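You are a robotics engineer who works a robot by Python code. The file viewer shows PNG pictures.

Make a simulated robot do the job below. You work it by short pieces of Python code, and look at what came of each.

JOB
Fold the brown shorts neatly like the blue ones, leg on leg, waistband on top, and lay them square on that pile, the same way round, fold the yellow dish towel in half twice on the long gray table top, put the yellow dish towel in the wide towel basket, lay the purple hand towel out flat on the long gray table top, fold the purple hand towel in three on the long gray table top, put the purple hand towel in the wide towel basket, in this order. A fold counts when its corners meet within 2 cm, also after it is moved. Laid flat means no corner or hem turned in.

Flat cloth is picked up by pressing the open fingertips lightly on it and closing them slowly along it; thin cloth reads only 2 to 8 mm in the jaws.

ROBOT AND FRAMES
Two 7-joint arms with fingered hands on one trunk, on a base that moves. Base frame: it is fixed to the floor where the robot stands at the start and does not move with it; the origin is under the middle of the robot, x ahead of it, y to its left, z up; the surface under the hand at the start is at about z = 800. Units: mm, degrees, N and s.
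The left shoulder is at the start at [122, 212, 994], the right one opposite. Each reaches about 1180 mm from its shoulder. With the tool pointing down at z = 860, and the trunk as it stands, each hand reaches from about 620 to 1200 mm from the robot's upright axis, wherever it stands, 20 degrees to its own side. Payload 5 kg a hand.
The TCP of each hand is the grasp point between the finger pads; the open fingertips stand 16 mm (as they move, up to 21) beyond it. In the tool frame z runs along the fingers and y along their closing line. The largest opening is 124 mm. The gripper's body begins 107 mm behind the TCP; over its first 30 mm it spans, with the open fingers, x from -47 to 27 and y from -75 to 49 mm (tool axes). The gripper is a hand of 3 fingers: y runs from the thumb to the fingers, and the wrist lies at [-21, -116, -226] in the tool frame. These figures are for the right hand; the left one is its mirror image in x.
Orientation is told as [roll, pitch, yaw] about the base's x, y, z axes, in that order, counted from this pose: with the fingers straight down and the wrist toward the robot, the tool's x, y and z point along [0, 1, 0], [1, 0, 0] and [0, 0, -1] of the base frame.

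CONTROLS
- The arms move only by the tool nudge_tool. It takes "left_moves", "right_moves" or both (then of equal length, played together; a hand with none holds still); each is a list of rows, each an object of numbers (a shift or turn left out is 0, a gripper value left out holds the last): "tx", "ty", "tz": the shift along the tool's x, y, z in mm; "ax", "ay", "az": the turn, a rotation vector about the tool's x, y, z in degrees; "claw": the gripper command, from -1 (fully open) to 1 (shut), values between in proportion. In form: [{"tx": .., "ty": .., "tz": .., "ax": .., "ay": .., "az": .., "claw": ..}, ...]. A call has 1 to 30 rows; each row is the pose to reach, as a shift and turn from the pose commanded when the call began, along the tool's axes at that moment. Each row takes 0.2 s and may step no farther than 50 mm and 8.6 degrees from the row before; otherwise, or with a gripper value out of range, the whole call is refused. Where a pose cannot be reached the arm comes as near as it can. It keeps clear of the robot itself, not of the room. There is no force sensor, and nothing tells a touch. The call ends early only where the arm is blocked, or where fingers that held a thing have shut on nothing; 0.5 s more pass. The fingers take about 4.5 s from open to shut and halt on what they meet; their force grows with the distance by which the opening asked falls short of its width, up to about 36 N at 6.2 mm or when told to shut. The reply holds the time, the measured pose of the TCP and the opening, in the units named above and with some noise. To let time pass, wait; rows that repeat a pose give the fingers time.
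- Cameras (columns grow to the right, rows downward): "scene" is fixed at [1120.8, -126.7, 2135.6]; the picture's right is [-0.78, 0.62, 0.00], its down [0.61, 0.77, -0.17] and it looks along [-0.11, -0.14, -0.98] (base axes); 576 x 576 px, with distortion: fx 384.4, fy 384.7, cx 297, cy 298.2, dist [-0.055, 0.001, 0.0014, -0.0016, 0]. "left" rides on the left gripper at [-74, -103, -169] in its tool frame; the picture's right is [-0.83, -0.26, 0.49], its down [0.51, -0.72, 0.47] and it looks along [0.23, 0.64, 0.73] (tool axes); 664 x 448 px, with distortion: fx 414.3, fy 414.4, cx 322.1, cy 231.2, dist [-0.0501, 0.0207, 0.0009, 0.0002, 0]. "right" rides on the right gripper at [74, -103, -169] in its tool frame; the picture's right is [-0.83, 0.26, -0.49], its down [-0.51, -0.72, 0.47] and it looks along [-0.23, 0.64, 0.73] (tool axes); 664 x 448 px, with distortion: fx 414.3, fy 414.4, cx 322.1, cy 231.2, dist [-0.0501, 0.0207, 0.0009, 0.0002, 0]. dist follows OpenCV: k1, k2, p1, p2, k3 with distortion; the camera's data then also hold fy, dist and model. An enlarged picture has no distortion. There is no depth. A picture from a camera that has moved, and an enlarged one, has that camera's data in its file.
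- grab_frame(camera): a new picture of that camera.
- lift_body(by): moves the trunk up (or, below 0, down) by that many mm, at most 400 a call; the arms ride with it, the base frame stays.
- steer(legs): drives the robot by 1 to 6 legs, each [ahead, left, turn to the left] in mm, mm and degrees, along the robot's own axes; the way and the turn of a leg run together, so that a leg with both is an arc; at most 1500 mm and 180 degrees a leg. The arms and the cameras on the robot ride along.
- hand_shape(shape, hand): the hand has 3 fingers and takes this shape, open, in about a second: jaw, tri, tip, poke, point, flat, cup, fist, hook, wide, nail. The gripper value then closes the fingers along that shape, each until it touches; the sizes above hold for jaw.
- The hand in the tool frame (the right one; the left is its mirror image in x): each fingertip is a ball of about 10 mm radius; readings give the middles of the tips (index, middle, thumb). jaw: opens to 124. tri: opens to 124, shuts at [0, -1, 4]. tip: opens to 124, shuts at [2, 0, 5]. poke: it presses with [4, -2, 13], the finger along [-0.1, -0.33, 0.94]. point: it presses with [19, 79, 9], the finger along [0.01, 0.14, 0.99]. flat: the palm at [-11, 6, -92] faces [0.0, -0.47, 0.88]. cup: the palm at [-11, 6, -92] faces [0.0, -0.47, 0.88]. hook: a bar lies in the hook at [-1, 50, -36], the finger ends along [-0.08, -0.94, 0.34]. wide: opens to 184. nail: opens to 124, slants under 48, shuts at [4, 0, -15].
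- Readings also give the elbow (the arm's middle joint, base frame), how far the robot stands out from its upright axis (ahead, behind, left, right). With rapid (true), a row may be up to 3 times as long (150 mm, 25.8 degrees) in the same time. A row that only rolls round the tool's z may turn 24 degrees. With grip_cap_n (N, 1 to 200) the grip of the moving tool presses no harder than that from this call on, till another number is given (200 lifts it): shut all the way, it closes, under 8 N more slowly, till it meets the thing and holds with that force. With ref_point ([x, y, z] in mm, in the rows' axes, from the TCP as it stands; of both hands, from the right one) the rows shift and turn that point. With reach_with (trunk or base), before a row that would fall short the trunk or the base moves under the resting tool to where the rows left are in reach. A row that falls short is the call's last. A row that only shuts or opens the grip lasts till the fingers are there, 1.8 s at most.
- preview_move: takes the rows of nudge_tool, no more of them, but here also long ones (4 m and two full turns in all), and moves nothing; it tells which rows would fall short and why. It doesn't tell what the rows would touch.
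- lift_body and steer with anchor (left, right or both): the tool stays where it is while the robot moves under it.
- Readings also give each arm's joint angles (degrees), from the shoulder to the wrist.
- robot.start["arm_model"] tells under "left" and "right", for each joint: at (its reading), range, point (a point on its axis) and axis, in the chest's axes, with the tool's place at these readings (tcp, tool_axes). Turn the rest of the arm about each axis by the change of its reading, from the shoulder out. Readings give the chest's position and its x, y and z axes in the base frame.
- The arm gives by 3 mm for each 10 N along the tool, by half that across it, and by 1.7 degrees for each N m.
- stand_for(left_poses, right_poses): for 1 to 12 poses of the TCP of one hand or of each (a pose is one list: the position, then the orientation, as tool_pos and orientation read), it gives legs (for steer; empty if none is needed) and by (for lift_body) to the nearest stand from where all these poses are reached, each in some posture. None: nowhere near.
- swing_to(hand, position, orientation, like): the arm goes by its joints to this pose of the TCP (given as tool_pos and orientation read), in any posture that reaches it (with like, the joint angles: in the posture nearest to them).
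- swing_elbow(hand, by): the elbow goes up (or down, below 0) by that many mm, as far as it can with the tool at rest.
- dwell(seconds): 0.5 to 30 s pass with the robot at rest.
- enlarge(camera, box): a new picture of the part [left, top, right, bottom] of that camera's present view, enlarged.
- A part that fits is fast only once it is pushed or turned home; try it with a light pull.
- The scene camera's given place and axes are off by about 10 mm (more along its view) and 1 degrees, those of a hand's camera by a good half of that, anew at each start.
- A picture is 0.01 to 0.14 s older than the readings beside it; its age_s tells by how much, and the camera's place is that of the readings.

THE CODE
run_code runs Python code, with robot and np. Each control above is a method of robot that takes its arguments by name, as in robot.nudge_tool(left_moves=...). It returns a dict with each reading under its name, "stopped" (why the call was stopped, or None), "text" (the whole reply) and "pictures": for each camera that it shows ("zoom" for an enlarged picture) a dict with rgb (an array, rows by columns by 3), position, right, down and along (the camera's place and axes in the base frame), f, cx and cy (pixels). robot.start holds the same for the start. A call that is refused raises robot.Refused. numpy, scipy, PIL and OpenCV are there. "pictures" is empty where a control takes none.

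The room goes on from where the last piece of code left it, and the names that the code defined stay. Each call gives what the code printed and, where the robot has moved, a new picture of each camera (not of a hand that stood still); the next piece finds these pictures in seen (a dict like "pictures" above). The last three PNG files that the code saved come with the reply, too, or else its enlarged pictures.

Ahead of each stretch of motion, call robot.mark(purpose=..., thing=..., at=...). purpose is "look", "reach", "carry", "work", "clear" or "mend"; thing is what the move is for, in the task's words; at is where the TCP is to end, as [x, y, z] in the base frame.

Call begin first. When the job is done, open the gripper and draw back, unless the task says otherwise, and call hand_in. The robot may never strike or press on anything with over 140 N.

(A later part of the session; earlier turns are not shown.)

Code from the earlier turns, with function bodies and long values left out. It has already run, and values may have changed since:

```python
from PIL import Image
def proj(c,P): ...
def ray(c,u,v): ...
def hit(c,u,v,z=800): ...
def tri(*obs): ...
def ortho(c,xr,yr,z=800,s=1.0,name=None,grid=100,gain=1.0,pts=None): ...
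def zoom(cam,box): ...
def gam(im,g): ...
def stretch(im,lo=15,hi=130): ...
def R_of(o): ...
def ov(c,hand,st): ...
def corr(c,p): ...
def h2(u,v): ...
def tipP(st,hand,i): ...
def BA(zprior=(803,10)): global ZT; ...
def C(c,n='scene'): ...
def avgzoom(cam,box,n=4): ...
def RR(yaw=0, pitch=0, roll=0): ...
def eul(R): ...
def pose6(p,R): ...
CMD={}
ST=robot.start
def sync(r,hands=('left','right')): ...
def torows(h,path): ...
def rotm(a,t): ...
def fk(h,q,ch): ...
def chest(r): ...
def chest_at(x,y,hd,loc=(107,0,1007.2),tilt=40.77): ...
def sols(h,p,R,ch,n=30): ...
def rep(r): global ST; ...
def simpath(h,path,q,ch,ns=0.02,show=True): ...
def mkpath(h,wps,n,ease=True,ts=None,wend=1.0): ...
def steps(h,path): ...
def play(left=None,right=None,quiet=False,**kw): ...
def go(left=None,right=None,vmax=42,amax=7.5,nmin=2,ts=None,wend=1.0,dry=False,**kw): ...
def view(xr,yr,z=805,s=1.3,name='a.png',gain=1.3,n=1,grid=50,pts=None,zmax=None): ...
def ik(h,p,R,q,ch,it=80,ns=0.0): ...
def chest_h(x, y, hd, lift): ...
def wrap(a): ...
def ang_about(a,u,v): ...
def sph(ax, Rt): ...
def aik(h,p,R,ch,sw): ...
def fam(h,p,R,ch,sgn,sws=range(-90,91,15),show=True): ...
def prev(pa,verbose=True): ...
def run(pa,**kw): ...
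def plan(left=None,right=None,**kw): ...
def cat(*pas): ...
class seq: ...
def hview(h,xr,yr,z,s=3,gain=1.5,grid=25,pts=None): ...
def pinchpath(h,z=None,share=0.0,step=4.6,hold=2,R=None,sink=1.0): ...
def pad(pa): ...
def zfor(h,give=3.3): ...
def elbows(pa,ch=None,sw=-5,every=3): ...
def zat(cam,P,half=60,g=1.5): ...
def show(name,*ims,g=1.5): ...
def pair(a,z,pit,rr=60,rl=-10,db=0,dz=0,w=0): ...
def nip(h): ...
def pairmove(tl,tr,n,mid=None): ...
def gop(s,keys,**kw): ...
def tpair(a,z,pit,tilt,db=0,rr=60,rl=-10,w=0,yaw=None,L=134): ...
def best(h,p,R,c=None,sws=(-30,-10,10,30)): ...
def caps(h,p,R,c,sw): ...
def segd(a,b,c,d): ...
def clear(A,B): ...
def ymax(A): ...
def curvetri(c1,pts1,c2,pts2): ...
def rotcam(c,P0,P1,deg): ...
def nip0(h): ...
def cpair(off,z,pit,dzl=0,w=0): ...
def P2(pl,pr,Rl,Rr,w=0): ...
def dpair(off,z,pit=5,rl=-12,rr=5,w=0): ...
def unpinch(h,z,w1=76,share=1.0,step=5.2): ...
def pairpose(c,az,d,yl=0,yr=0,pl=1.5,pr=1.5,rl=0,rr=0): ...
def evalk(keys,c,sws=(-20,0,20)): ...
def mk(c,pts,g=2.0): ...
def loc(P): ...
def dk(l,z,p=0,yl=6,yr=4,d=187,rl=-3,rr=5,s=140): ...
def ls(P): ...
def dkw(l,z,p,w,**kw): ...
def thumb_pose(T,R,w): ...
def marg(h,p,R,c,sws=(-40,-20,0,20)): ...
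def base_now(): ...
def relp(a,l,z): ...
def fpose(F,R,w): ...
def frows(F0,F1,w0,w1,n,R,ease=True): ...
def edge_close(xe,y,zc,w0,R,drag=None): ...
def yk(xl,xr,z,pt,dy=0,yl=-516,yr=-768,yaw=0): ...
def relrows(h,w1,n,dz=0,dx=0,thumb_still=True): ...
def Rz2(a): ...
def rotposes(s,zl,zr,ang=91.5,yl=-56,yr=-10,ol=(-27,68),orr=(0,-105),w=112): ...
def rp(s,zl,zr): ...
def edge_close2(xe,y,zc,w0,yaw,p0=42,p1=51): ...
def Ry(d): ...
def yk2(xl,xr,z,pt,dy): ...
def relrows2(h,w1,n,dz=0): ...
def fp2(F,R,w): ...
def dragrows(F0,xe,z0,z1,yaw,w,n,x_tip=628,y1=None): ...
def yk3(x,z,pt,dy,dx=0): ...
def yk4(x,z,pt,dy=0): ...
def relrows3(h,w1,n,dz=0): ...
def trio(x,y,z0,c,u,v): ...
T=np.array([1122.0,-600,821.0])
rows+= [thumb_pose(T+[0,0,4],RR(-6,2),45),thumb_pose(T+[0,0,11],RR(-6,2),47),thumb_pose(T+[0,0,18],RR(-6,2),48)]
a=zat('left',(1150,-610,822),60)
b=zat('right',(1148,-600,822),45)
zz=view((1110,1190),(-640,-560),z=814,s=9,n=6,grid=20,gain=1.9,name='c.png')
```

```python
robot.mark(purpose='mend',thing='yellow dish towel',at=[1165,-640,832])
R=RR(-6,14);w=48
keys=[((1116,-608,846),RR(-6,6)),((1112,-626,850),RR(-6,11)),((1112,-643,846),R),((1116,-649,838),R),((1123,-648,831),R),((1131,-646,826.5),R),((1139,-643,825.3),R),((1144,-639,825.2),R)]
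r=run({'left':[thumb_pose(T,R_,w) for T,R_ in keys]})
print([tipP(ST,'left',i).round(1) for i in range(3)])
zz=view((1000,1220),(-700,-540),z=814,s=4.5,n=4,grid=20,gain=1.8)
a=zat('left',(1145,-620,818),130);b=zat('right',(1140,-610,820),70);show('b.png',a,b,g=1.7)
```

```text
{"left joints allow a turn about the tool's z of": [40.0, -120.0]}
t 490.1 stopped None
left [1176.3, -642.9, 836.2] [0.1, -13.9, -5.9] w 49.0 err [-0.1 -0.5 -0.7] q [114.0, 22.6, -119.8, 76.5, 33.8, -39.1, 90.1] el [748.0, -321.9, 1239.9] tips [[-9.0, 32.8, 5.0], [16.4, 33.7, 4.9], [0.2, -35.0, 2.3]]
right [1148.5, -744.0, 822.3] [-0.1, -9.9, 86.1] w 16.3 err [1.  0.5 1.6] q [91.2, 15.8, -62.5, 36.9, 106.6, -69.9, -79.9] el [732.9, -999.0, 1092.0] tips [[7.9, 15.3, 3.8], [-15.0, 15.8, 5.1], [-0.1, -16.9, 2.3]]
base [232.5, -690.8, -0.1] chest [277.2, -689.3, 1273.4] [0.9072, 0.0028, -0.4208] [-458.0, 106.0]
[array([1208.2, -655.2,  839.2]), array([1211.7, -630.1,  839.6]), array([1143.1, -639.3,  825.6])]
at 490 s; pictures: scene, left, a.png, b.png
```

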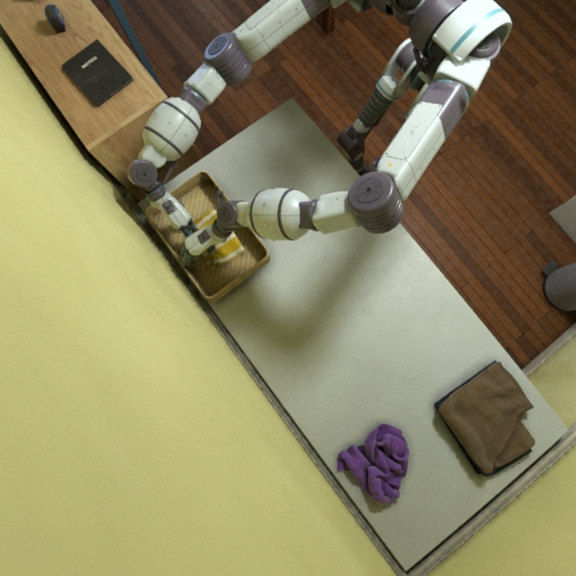

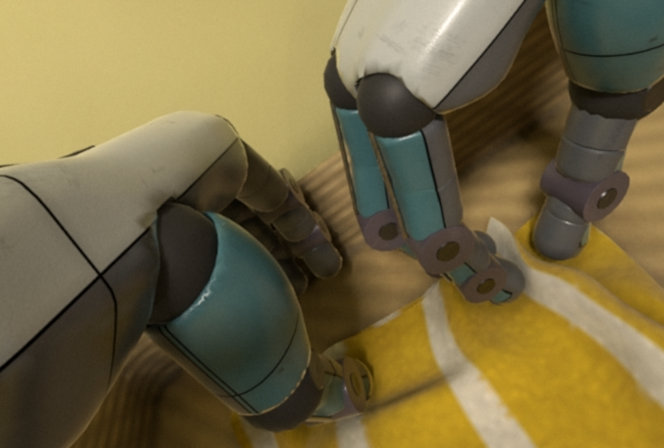

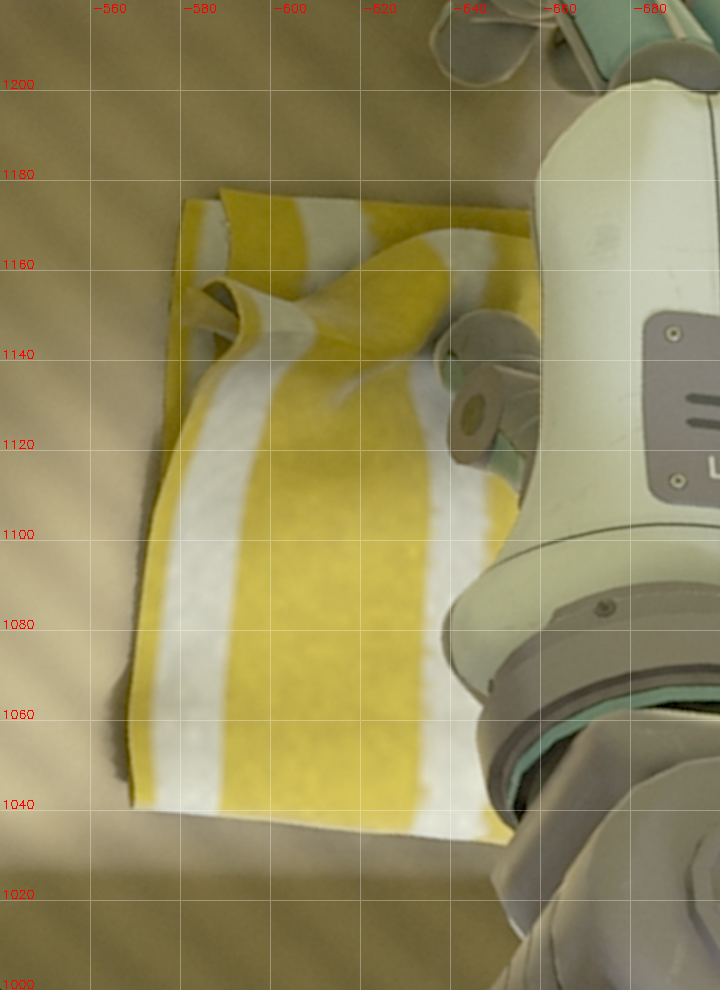

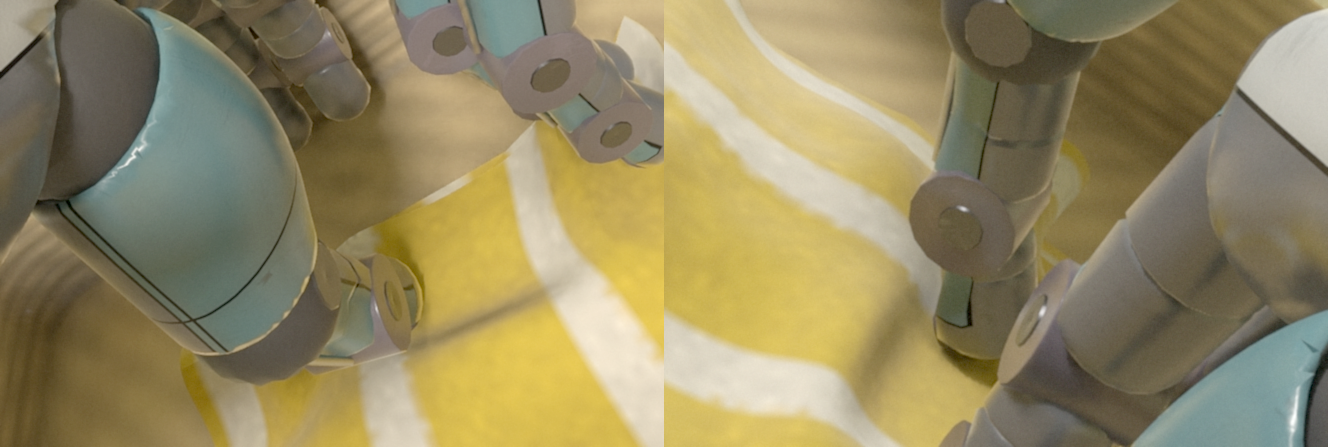

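```python
robot.mark(purpose='mend',thing='yellow dish towel',at=[1188,-603,836])
keys=[((1148,-636,825.5),44),((1153,-631,825.5),40),((1157,-625,825.3),36),((1160,-618,825.2),36),((1163,-611,825.2),36),((1165,-604,825.2),36),((1167,-597,825.2),36)]
r=run({'left':[thumb_pose(T,RR(-6,16),w) for T,w in keys]})
print([tipP(ST,'left',i).round(1) for i in range(3)])
zz=view((1000,1220),(-700,-540),z=814,s=4.5,n=4,grid=20,gain=1.8)
a=zat('left',(1160,-620,818),130);b=zat('right',(1160,-600,820),70);show('b.png',a,b,g=1.7)
```

```text
{"left joints allow a turn about the tool's z of": [100.0, -120.0]}
t 492.1 stopped None
left [1193.2, -600.0, 835.7] [0.1, -16.0, -5.9] w 36.2 err [-0.1 -0.2 -0.7] q [113.6, 25.3, -120.4, 75.2, 30.2, -35.6, 91.3] el [740.1, -300.1, 1238.2] tips [[-8.6, 27.4, 5.5], [15.4, 28.4, 4.9], [-0.4, -28.7, 3.6]]
right [1149.0, -743.7, 822.3] [-0.2, -9.9, 86.1] w 16.3 err [1.5 0.8 1.6] q [91.2, 15.6, -62.5, 36.6, 106.6, -69.9, -80.2] el [733.2, -998.1, 1093.0] tips [[7.9, 15.3, 3.8], [-15.0, 15.8, 5.1], [-0.9, -17.3, 2.1]]
base [232.6, -690.7, -0.1] chest [277.0, -689.3, 1274.3] [0.9077, 0.0029, -0.4195] [-458.0, 106.0]
[array([1220. , -611.4,  838. ]), array([1223.3, -587.6,  838.8]), array([1166.7, -597.7,  824.3])]
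at 495 s; pictures: scene, left, a.png, b.png
```

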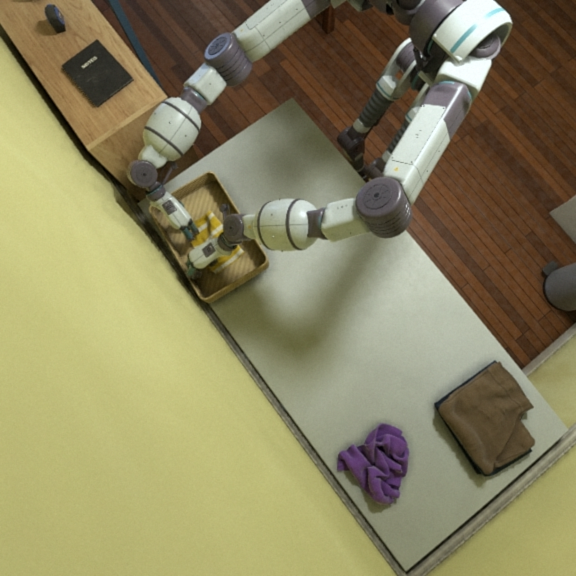

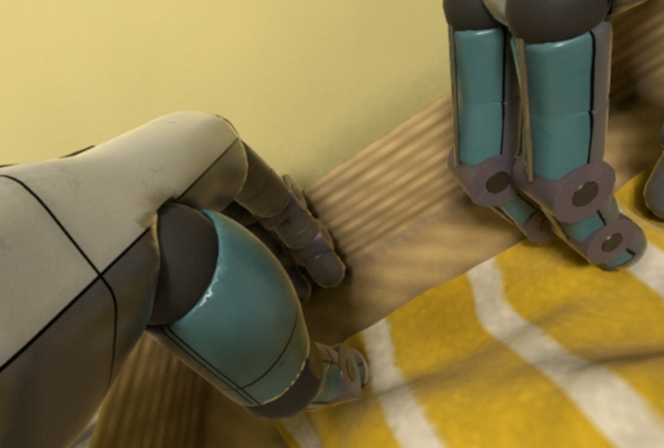

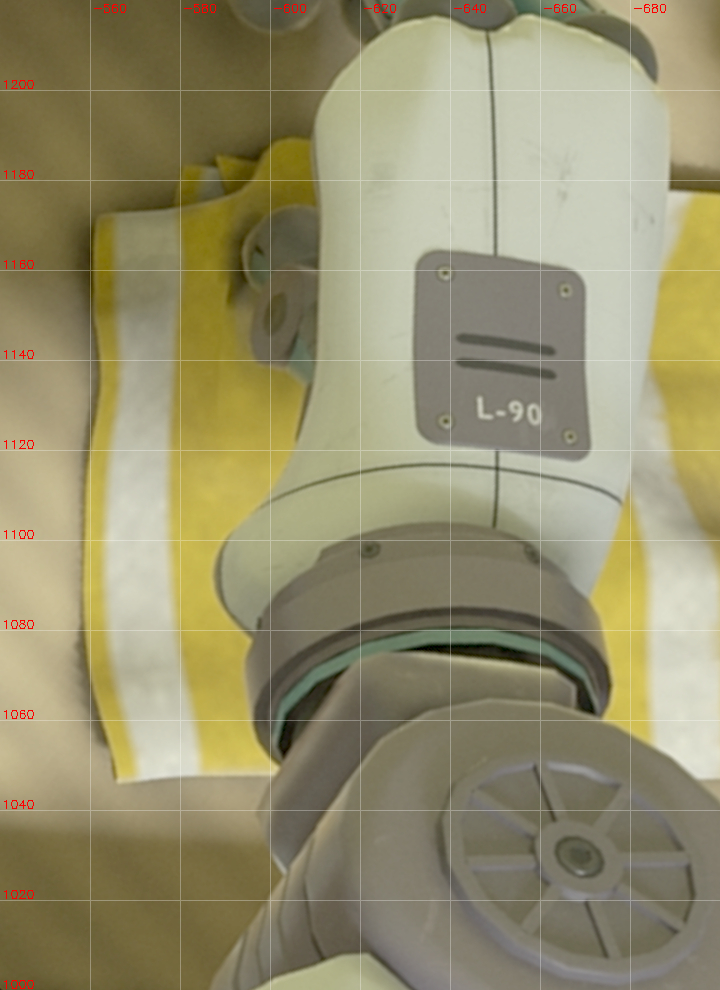

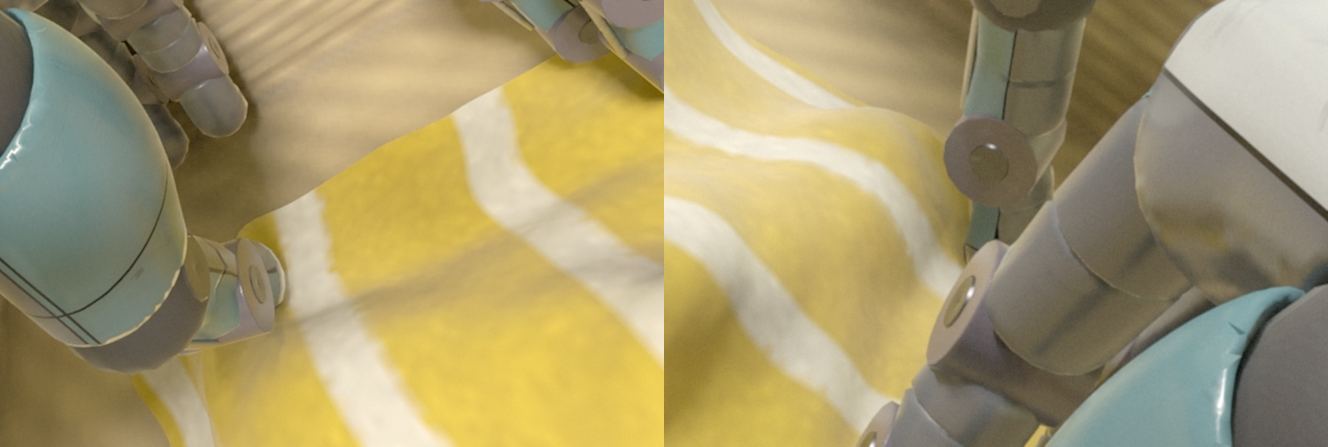

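```python
zz=view((1130,1210),(-625,-545),z=814,s=9,n=6,grid=20,gain=2.1,name='c.png')
zz=view((960,1280),(-900,-470),z=814,s=2.3,n=3,grid=50,gain=1.5)
a=zat('left',(1155,-745,818),110);b=C(robot.grab_frame(camera='right')['pictures']['right'],'right');show('b.png',a,b,g=1.6)
```

```text
at 502 s; pictures: c.png, a.png, b.png
```

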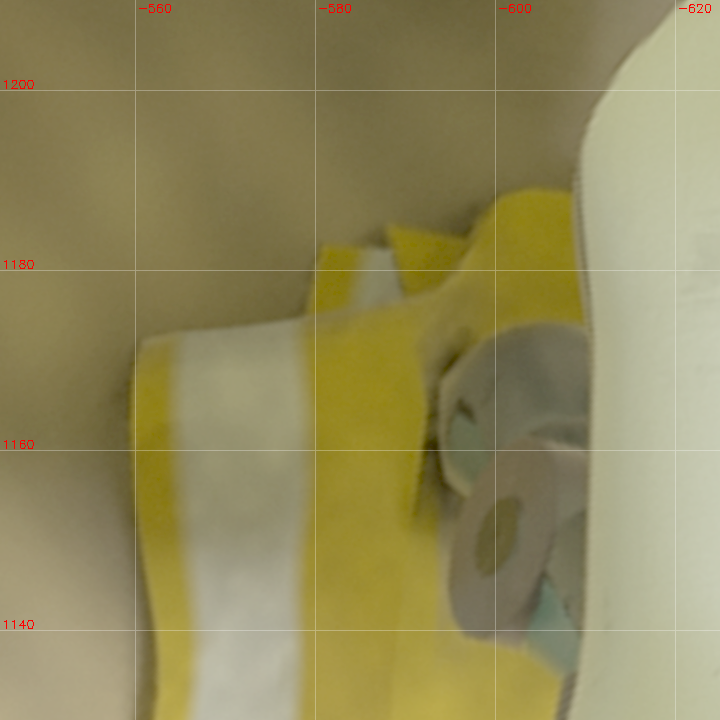

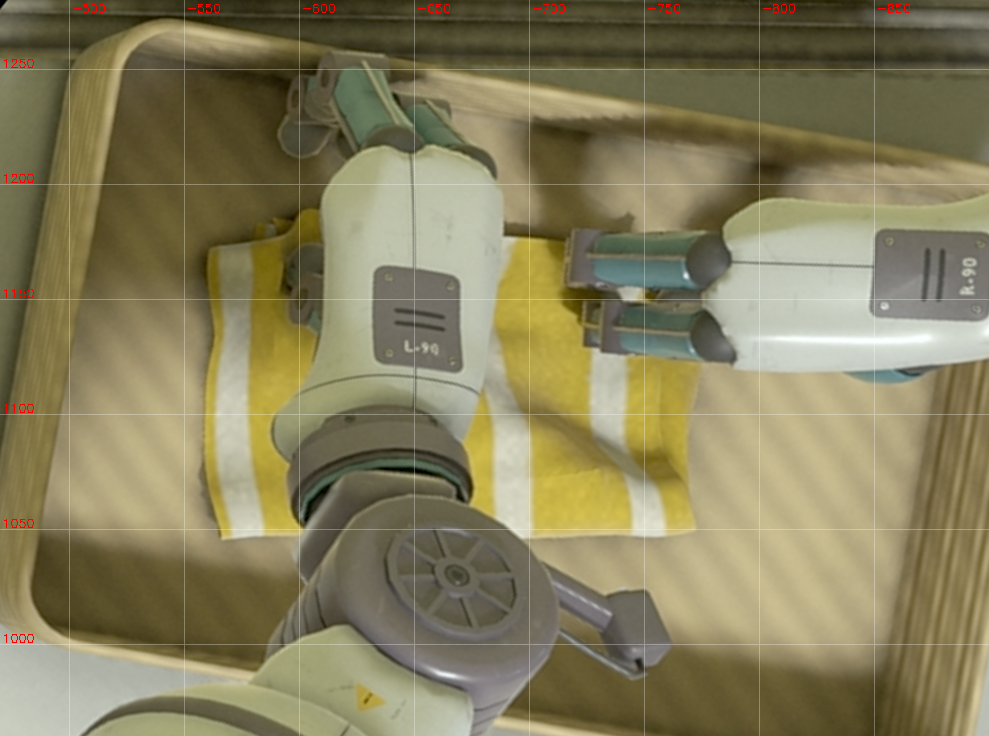

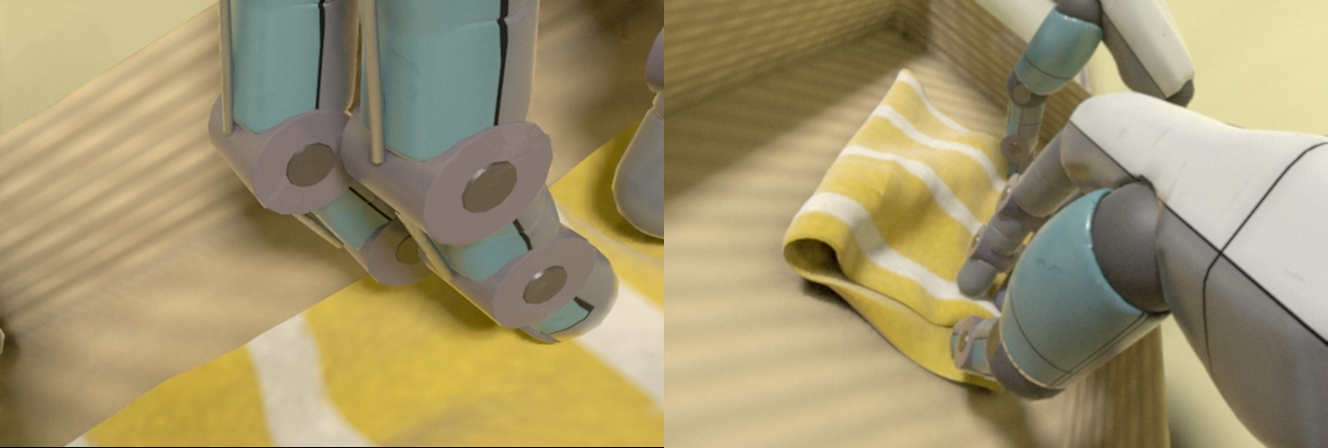

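```python
robot.mark(purpose='mend',thing='wide towel basket',at=[1172,-600,865])
pl,Rl,wl=CMD['left'];pr,Rr,wr=CMD['right']
L=[(pl+d,Rl,wl+2) for d in np.array([[-2,0,4],[-7,0,11],[-14,0,20],[-20,0,28],[-22,0,30]])]
Rw=[(pr+d,Rr,wr+2) for d in np.array([[0,0,3],[0,0,9],[0,0,17],[0,0,24],[0,0,26]])]
r=run({'left':L,'right':Rw})
zz=view((940,1290),(-920,-460),z=814,s=2.2,n=1,grid=50,gain=1.5)
a=r['pictures']['left'];b=r['pictures']['right'];show('b.png',a,b,g=1.6)
```

```text
{"left joints allow a turn about the tool's z of": [120.0, -140.0], "right joints allow a turn about the tool's z of": [200.0, -10.0]}
t 504.8 stopped None
left [1171.9, -600.2, 865.6] [0.1, -15.8, -5.9] w 37.8 err [ 0.6 -0.4 -0.8] q [117.0, 27.9, -120.5, 81.8, 31.2, -38.9, 91.3] el [733.1, -279.9, 1261.9] tips [[-8.8, 27.9, 5.3], [15.4, 28.4, 4.9], [1.0, -29.9, 3.9]]
right [1147.8, -744.9, 845.5] [-0.1, -9.9, 86.0] w 24.0 err [ 0.3 -0.4 -1.2] q [91.9, 17.3, -62.1, 40.4, 106.0, -70.5, -77.1] el [732.9, -1011.8, 1097.0] tips [[7.4, 23.2, 5.2], [-16.3, 23.5, 4.9], [0.7, -23.4, 4.1]]
base [232.5, -690.8, -0.1] chest [278.3, -689.5, 1273.0] [0.9066, 0.0029, -0.4221] [-458.0, 106.0]
Traceback (most recent call last):
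  File "code189", line 7, in <module>
    a=r['pictures']['left'];b=r['pictures']['right'];show('b.png',a,b,g=1.6)
      ~~~~~~~~~~~~~^^^^^^^^
KeyError: 'left'
at 505 s; pictures: scene, right, left, a.png
```

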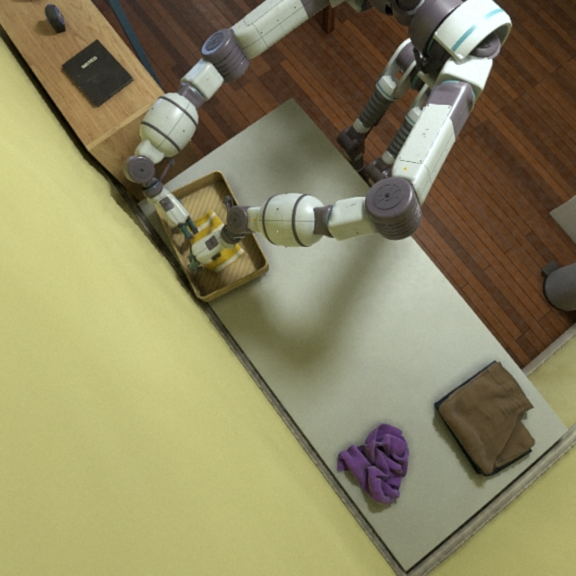

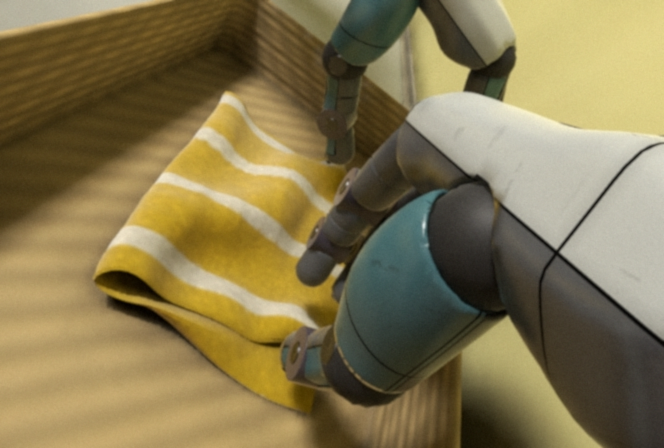

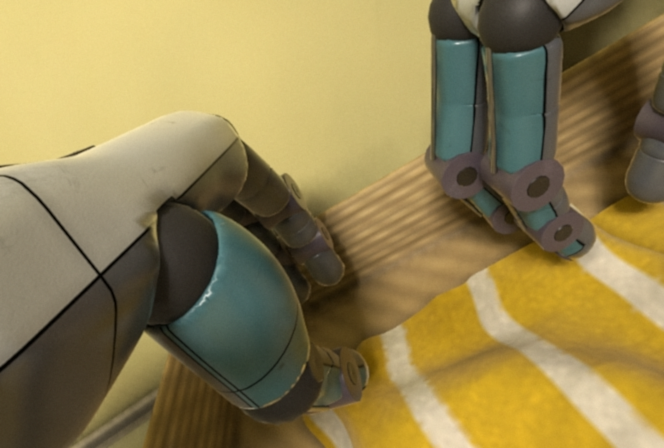

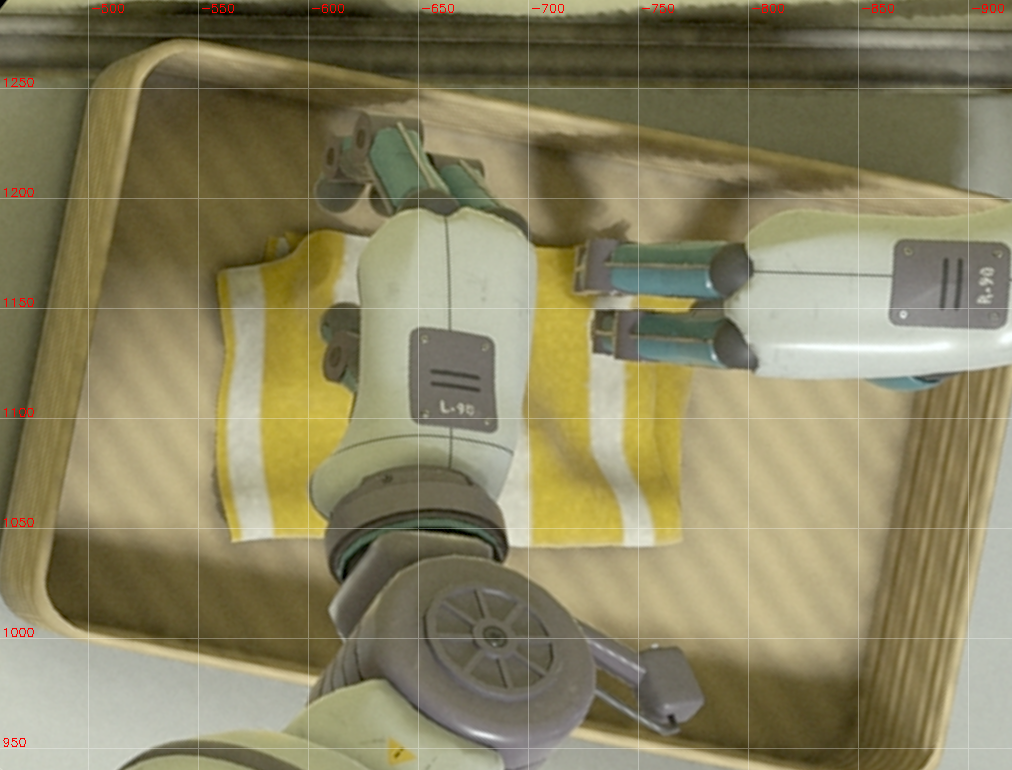

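```python
zz=view((1120,1200),(-625,-545),z=812,s=9,n=8,grid=20,gain=2.1,name='c.png')
zz=view((940,1290),(-920,-460),z=814,s=2.2,n=1,grid=50,gain=1.5)
a=zat('left',(1160,-600,815),70);b=zat('right',(1120,-765,815),110);show('b.png',a,b,g=1.7)
```

```text
at 505 s; pictures: c.png, a.png, b.png
```

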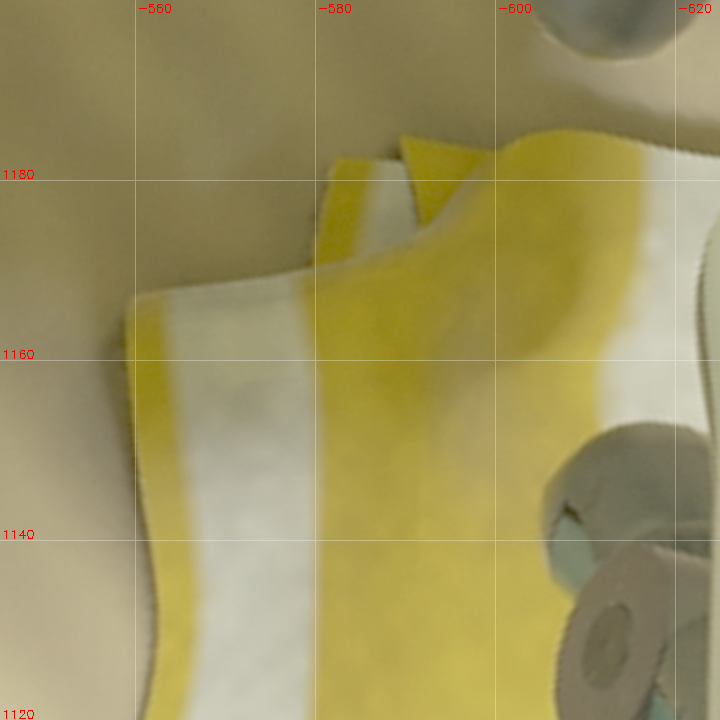

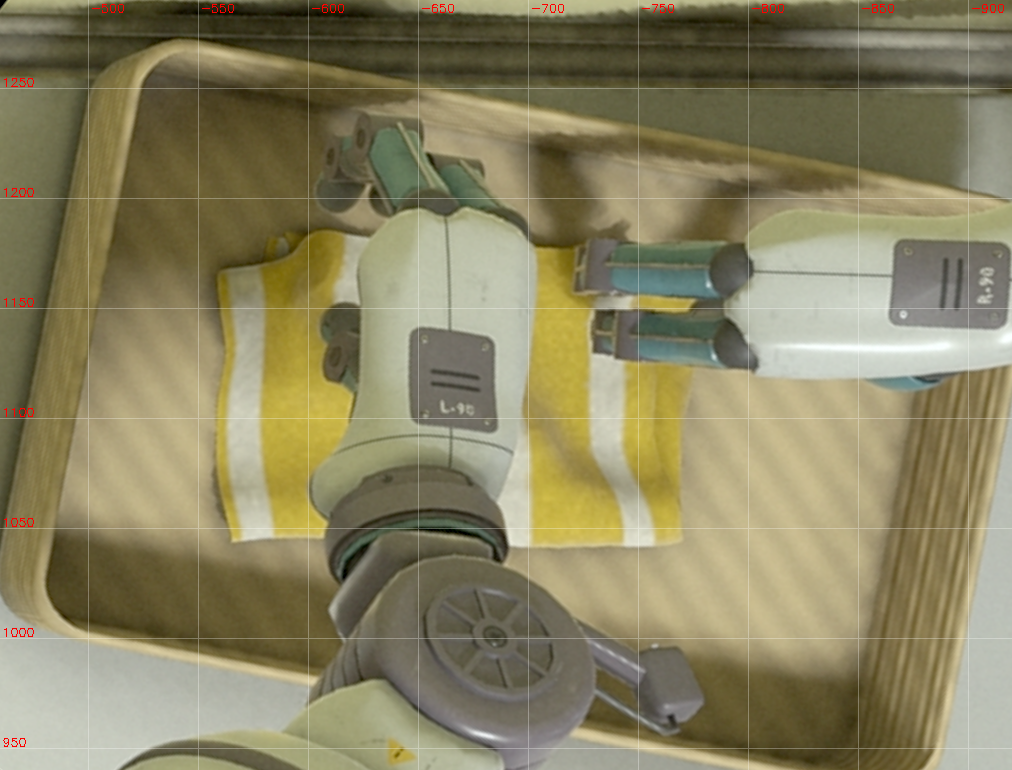

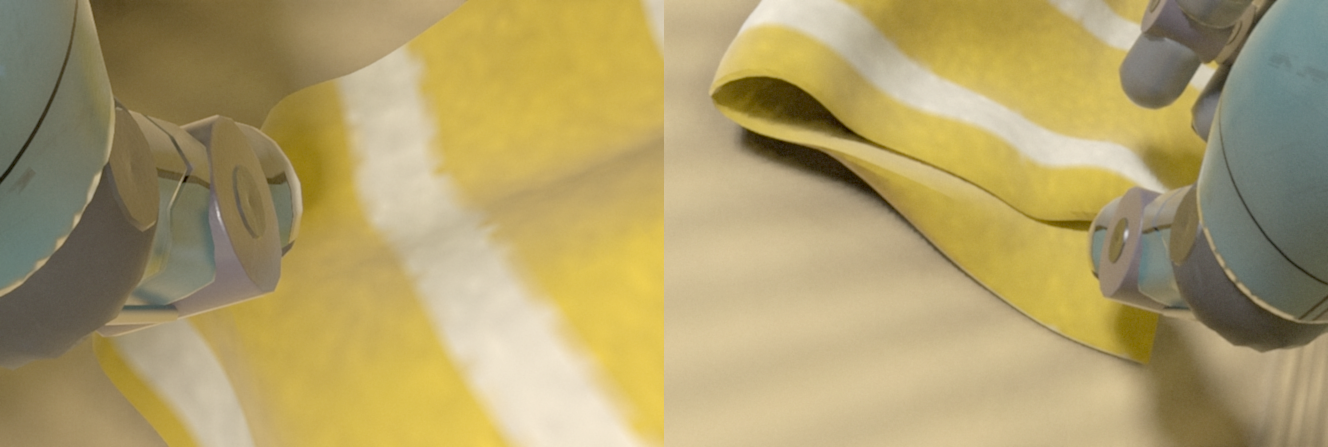

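```python
for uv in ((1145,362),(1158,315),(1040,320),(900,215),(1088,226),(1040,220),(950,182)): print(uv,hit(b,uv[0]-664,uv[1],808).round(1),hit(b,uv[0]-664,uv[1],813).round(1))
o=hview('left',(1080,1220),(-810,-570),z=813,s=4,grid=20)
print(type(o))
try: o.save('a.png')
except Exception as e: Image.fromarray(np.array(o)).save('a.png')
print([tipP(ST,'right',i).round(1) for i in range(3)],CMD['right'][0])
```

```text
(1145, 362) [1169.8 -779.8  808. ] [1167.2 -782.3  813. ]
(1158, 315) [1171.7 -766.1  808. ] [1169. -769.  813.]
(1040, 320) [1138.7 -779.9  808. ] [1136.9 -782.4  813. ]
(900, 215) [1096.4 -768.5  808. ] [1095.7 -771.3  813. ]
(1088, 226) [1145.7 -749.5  808. ] [1143.8 -752.8  813. ]
(1040, 220) [1131.7 -753.9  808. ] [1130.1 -757.1  813. ]
(950, 182) [1105.  -754.4  808. ] [1104.1 -757.6  813. ]
<class 'numpy.ndarray'>
[array([1142.1, -720.7,  844.4]), array([1165.7, -722.1,  844.7]), array([1145.6, -767.1,  837.4])] [1147.5  -744.5   846.65]
at 505 s; pictures: a.png
```

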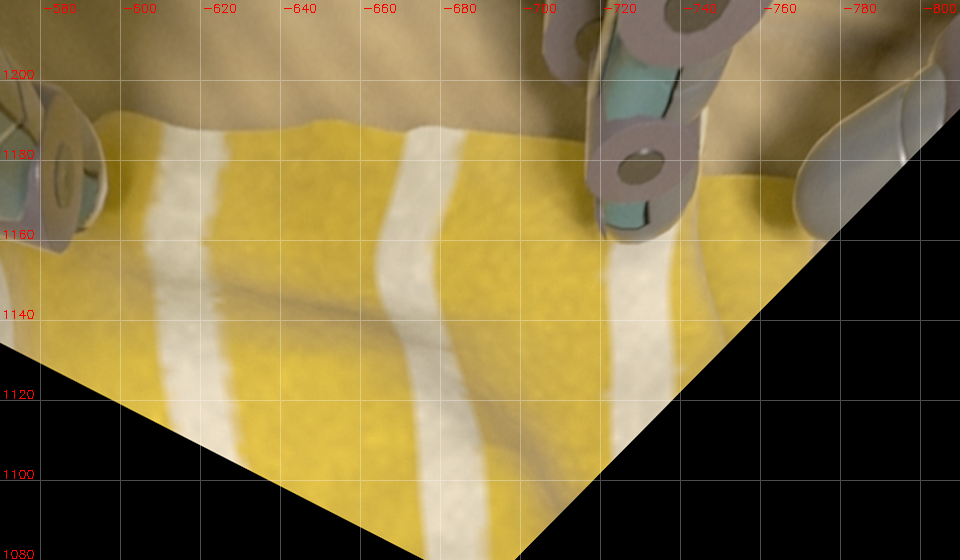

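```python
robot.mark(purpose='mend',thing='yellow dish towel',at=[1125,-565,833])
Rl=RR(-6,24);wl=22
Rr=RR(86,6);wr=27
Lk=[((1143,-588,855),RR(-6,19),32),((1142,-574,848),RR(-6,22),25),((1142,-565,838),Rl,wl),((1142,-563.5,828),Rl,wl),((1141,-563.5,822),Rl,wl),((1140,-563.5,820.3),Rl,wl)]
Lk+=[((x,y,820.3),Rl,wl) for x,y in ((1135,-563.5),(1128,-563.3),(1121,-563),(1114,-562.7),(1108,-562.5),(1106,-562.5))]
Rk=[(1147,-771,834),(1148,-776,826),(1148,-777.5,819),(1148,-777.5,815),(1148,-777.5,814)]
Rk+=[Rk[-1]]*(len(Lk)-len(Rk))
r=run({'left':[thumb_pose(T,R_,w) for T,R_,w in Lk],'right':[thumb_pose(T,Rr,wr) for T in Rk]})
print([tipP(ST,'left',i).round(1) for i in range(3)],[tipP(ST,'right',i).round(1) for i in range(3)])
zz=view((1000,1220),(-700,-520),z=812,s=4.5,n=3,grid=20,gain=1.8)
a=zat('left',(1140,-590,815),110);b=zat('right',(1120,-765,815),130);show('b.png',a,b,g=1.7)
```

```text
{"left joints allow a turn about the tool's z of": [340.0, -150.0], "right joints allow a turn about the tool's z of": [190.0, -10.0]}
t 507.6 stopped None
left [1124.3, -564.9, 833.1] [0.0, -23.9, -5.8] w 22.1 err [ 0.2 -0.5  0.9] q [109.4, 36.3, -116.3, 91.6, 7.1, -44.8, 103.6] el [695.1, -219.1, 1210.9] tips [[-9.0, 20.4, 4.0], [14.9, 21.2, 4.4], [-0.1, -22.1, 3.0]]
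right [1150.3, -753.7, 822.5] [0.1, -5.8, 86.1] w 27.5 err [0.7 0.4 2.5] q [92.9, 15.5, -65.7, 36.1, 105.4, -70.3, -78.4] el [738.1, -995.9, 1104.0] tips [[7.4, 23.2, 5.2], [-15.3, 24.2, 4.7], [-0.3, -23.8, 3.0]]
base [232.6, -690.8, -0.1] chest [276.8, -689.4, 1274.3] [0.9077, 0.0029, -0.4196] [-458.0, 106.0]
[array([1143.6, -575.9,  837.7]), array([1146.9, -552.2,  837.7]), array([1105.4, -563.1,  821.4])] [array([1144.5, -729.6,  819.7]), array([1167.2, -730.2,  820.2]), array([1149. , -777. ,  817.1])]
at 508 s; pictures: scene, right, left, a.png, b.png
```

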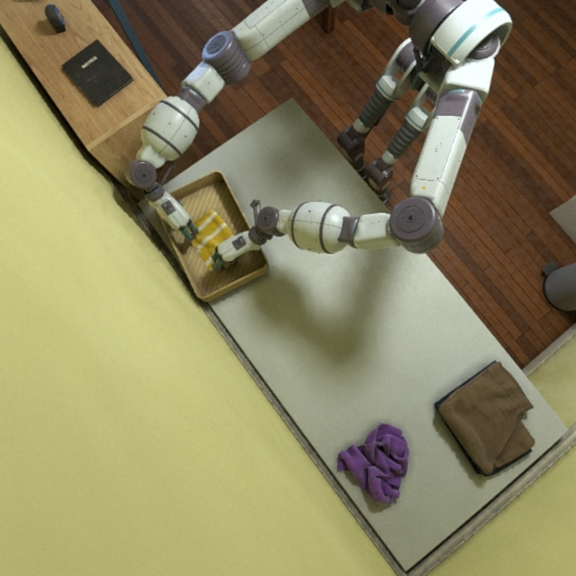

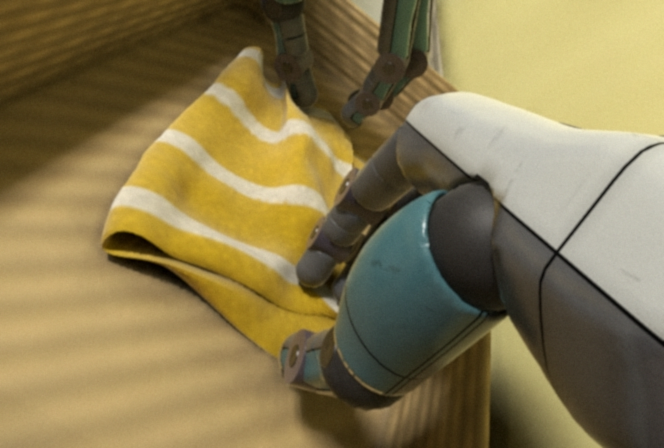

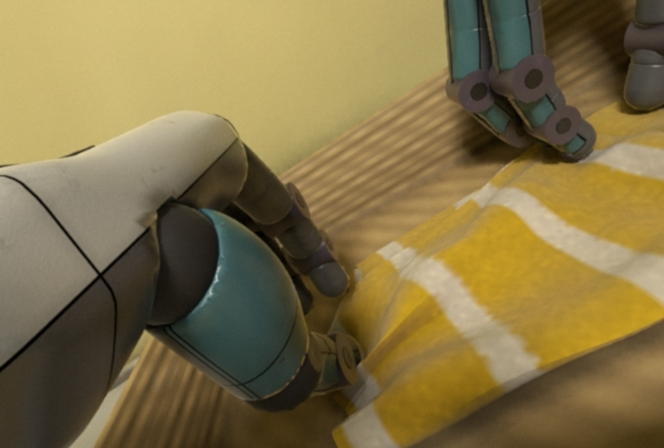

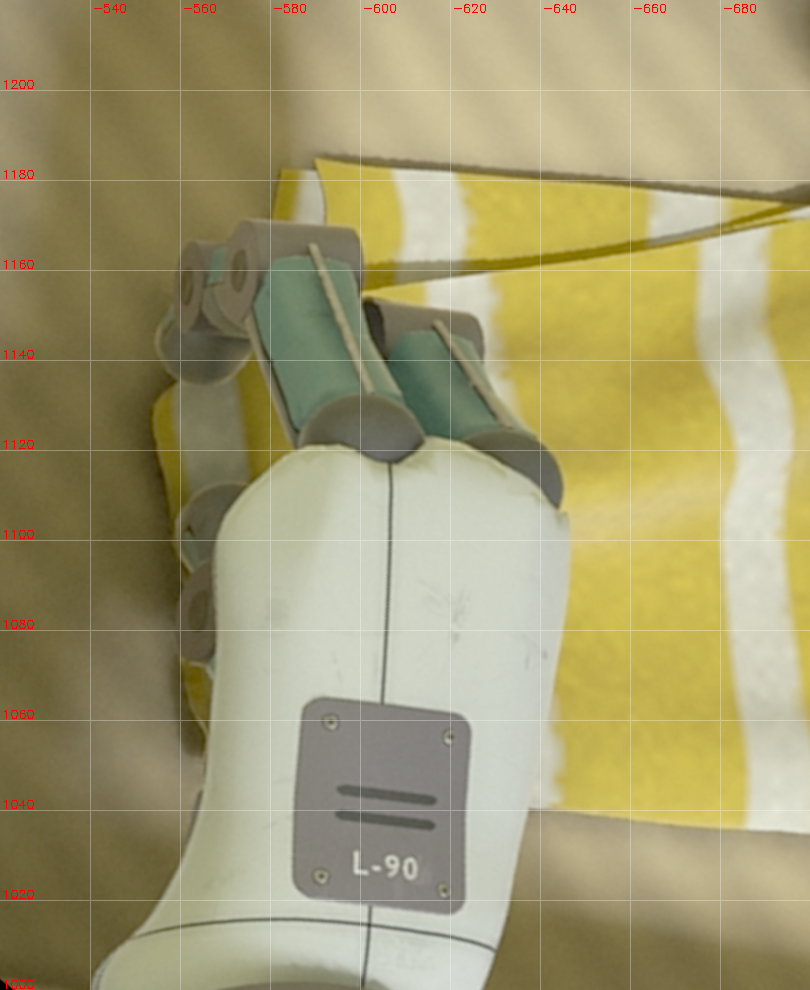

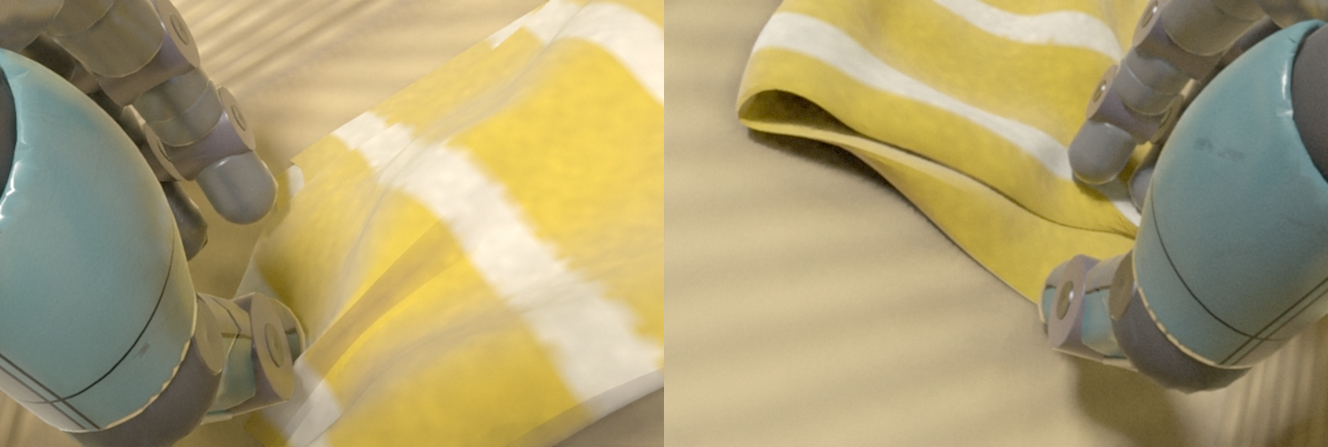

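```python
zz=view((1090,1170),(-610,-540),z=812,s=10,n=8,grid=20,gain=2.3)
a=zat('left',(1135,-570,815),50);b=zat('right',(1135,-572,818),40);show('b.png',a,b,g=2.0)
```

```text
at 508 s; pictures: a.png, b.png
```

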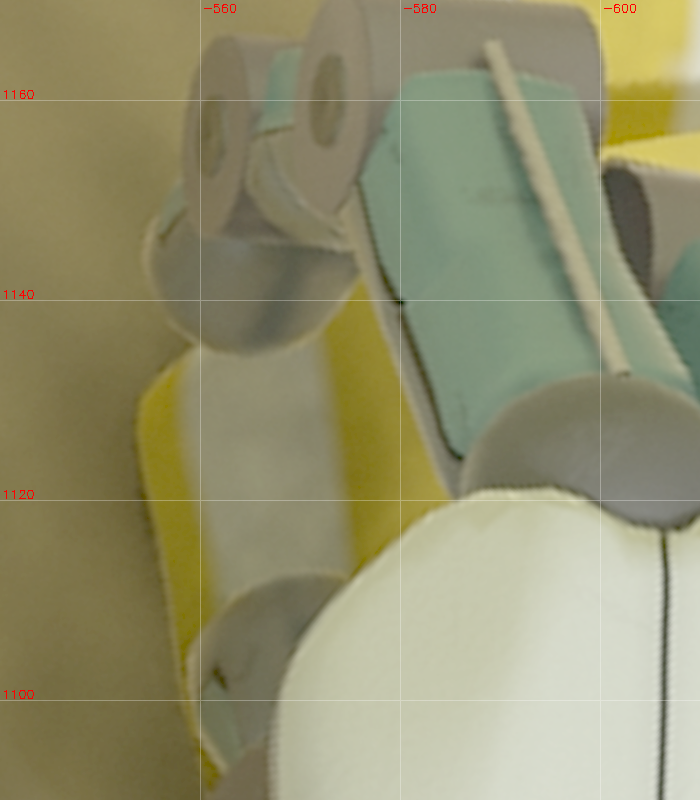

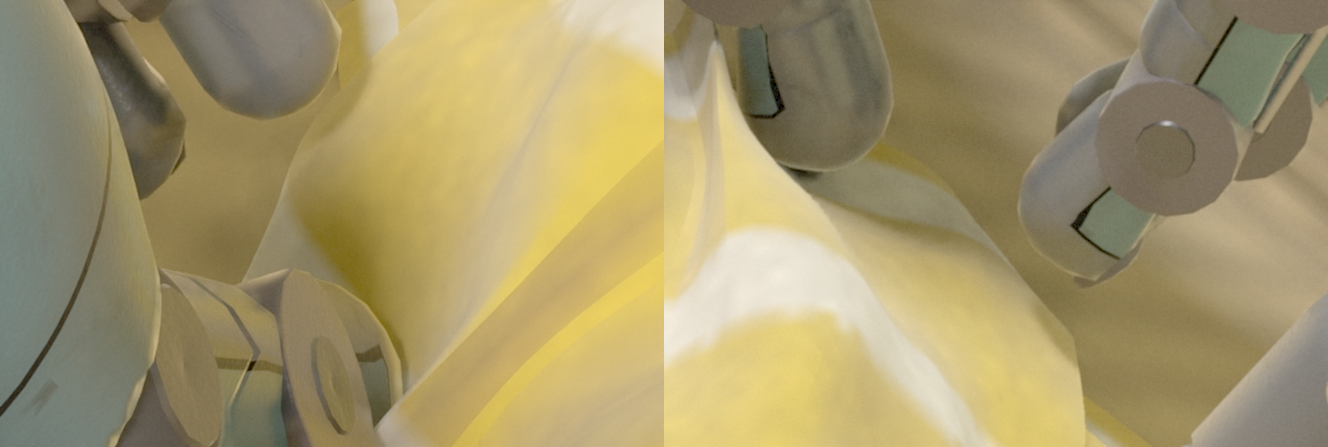

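```python
robot.mark(purpose='mend',thing='yellow dish towel',at=[1149,-767,820])
T=np.array([1148,-777.5,814.])
Rk=[(27,4.8),(27,4.2),(23,4.4),(19,4.8),(15,5.3),(11,5.9),(7,6.4),(3,6.5),(0,6.5),(0,6.5)]
Lk=[(1106,-563,821),(1106,-565,822),(1105,-568,823.3),(1104,-572,824.5),(1103,-576,825),(1102,-580,825.2),(1102,-584,825.2),(1102,-587,825.2),(1102,-588,825.2),(1102,-588,825.2)]
r=run({'left':[thumb_pose(t,Rl,wl) for t in Lk],'right':[thumb_pose(T,RR(86,pp),w) for w,pp in Rk]})
print([tipP(ST,'left',i).round(1) for i in range(3)],[tipP(ST,'right',i).round(1) for i in range(3)])
zz=view((1000,1220),(-820,-520),z=812,s=3.4,n=2,grid=20,gain=1.8)
a=zat('left',(1140,-640,815),190);b=zat('right',(1120,-765,815),130);show('b.png',a,b,g=1.7)
```

```text
{"left joints allow a turn about the tool's z of": [340.0, -140.0], "right joints allow a turn about the tool's z of": [190.0, -10.0]}
t 510.2 stopped None
left [1119.9, -590.7, 837.4] [0.0, -23.9, -5.9] w 18.2 err [-0.2 -0.8  0.3] q [109.0, 34.6, -115.2, 92.2, 8.2, -47.2, 102.8] el [702.9, -231.0, 1209.2] tips [[-9.0, 20.4, 4.0], [14.9, 21.2, 4.4], [0.4, -22.3, 4.0]]
right [1148.9, -768.1, 819.4] [-0.2, -6.6, 86.1] w 2.0 err [ 0.2 -0.6  0.7] q [92.1, 16.7, -64.6, 36.7, 105.6, -70.6, -79.6] el [734.0, -1007.0, 1098.9] tips [[7.8, 9.5, 4.3], [-15.0, 3.1, 0.8], [-0.1, -1.8, -0.7]]
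base [232.5, -690.8, -0.1] chest [277.0, -689.5, 1274.3] [0.9076, 0.0029, -0.4198] [-458.0, 106.0]
[array([1139.1, -601.7,  842. ]), array([1142.5, -578.1,  842. ]), array([1101.3, -588.4,  824.7])] [array([1141.8, -757.7,  816.2]), array([1164.1, -766. ,  819. ]), array([1148.9, -770. ,  819.9])]
at 510 s; pictures: scene, right, left, a.png, b.png
```

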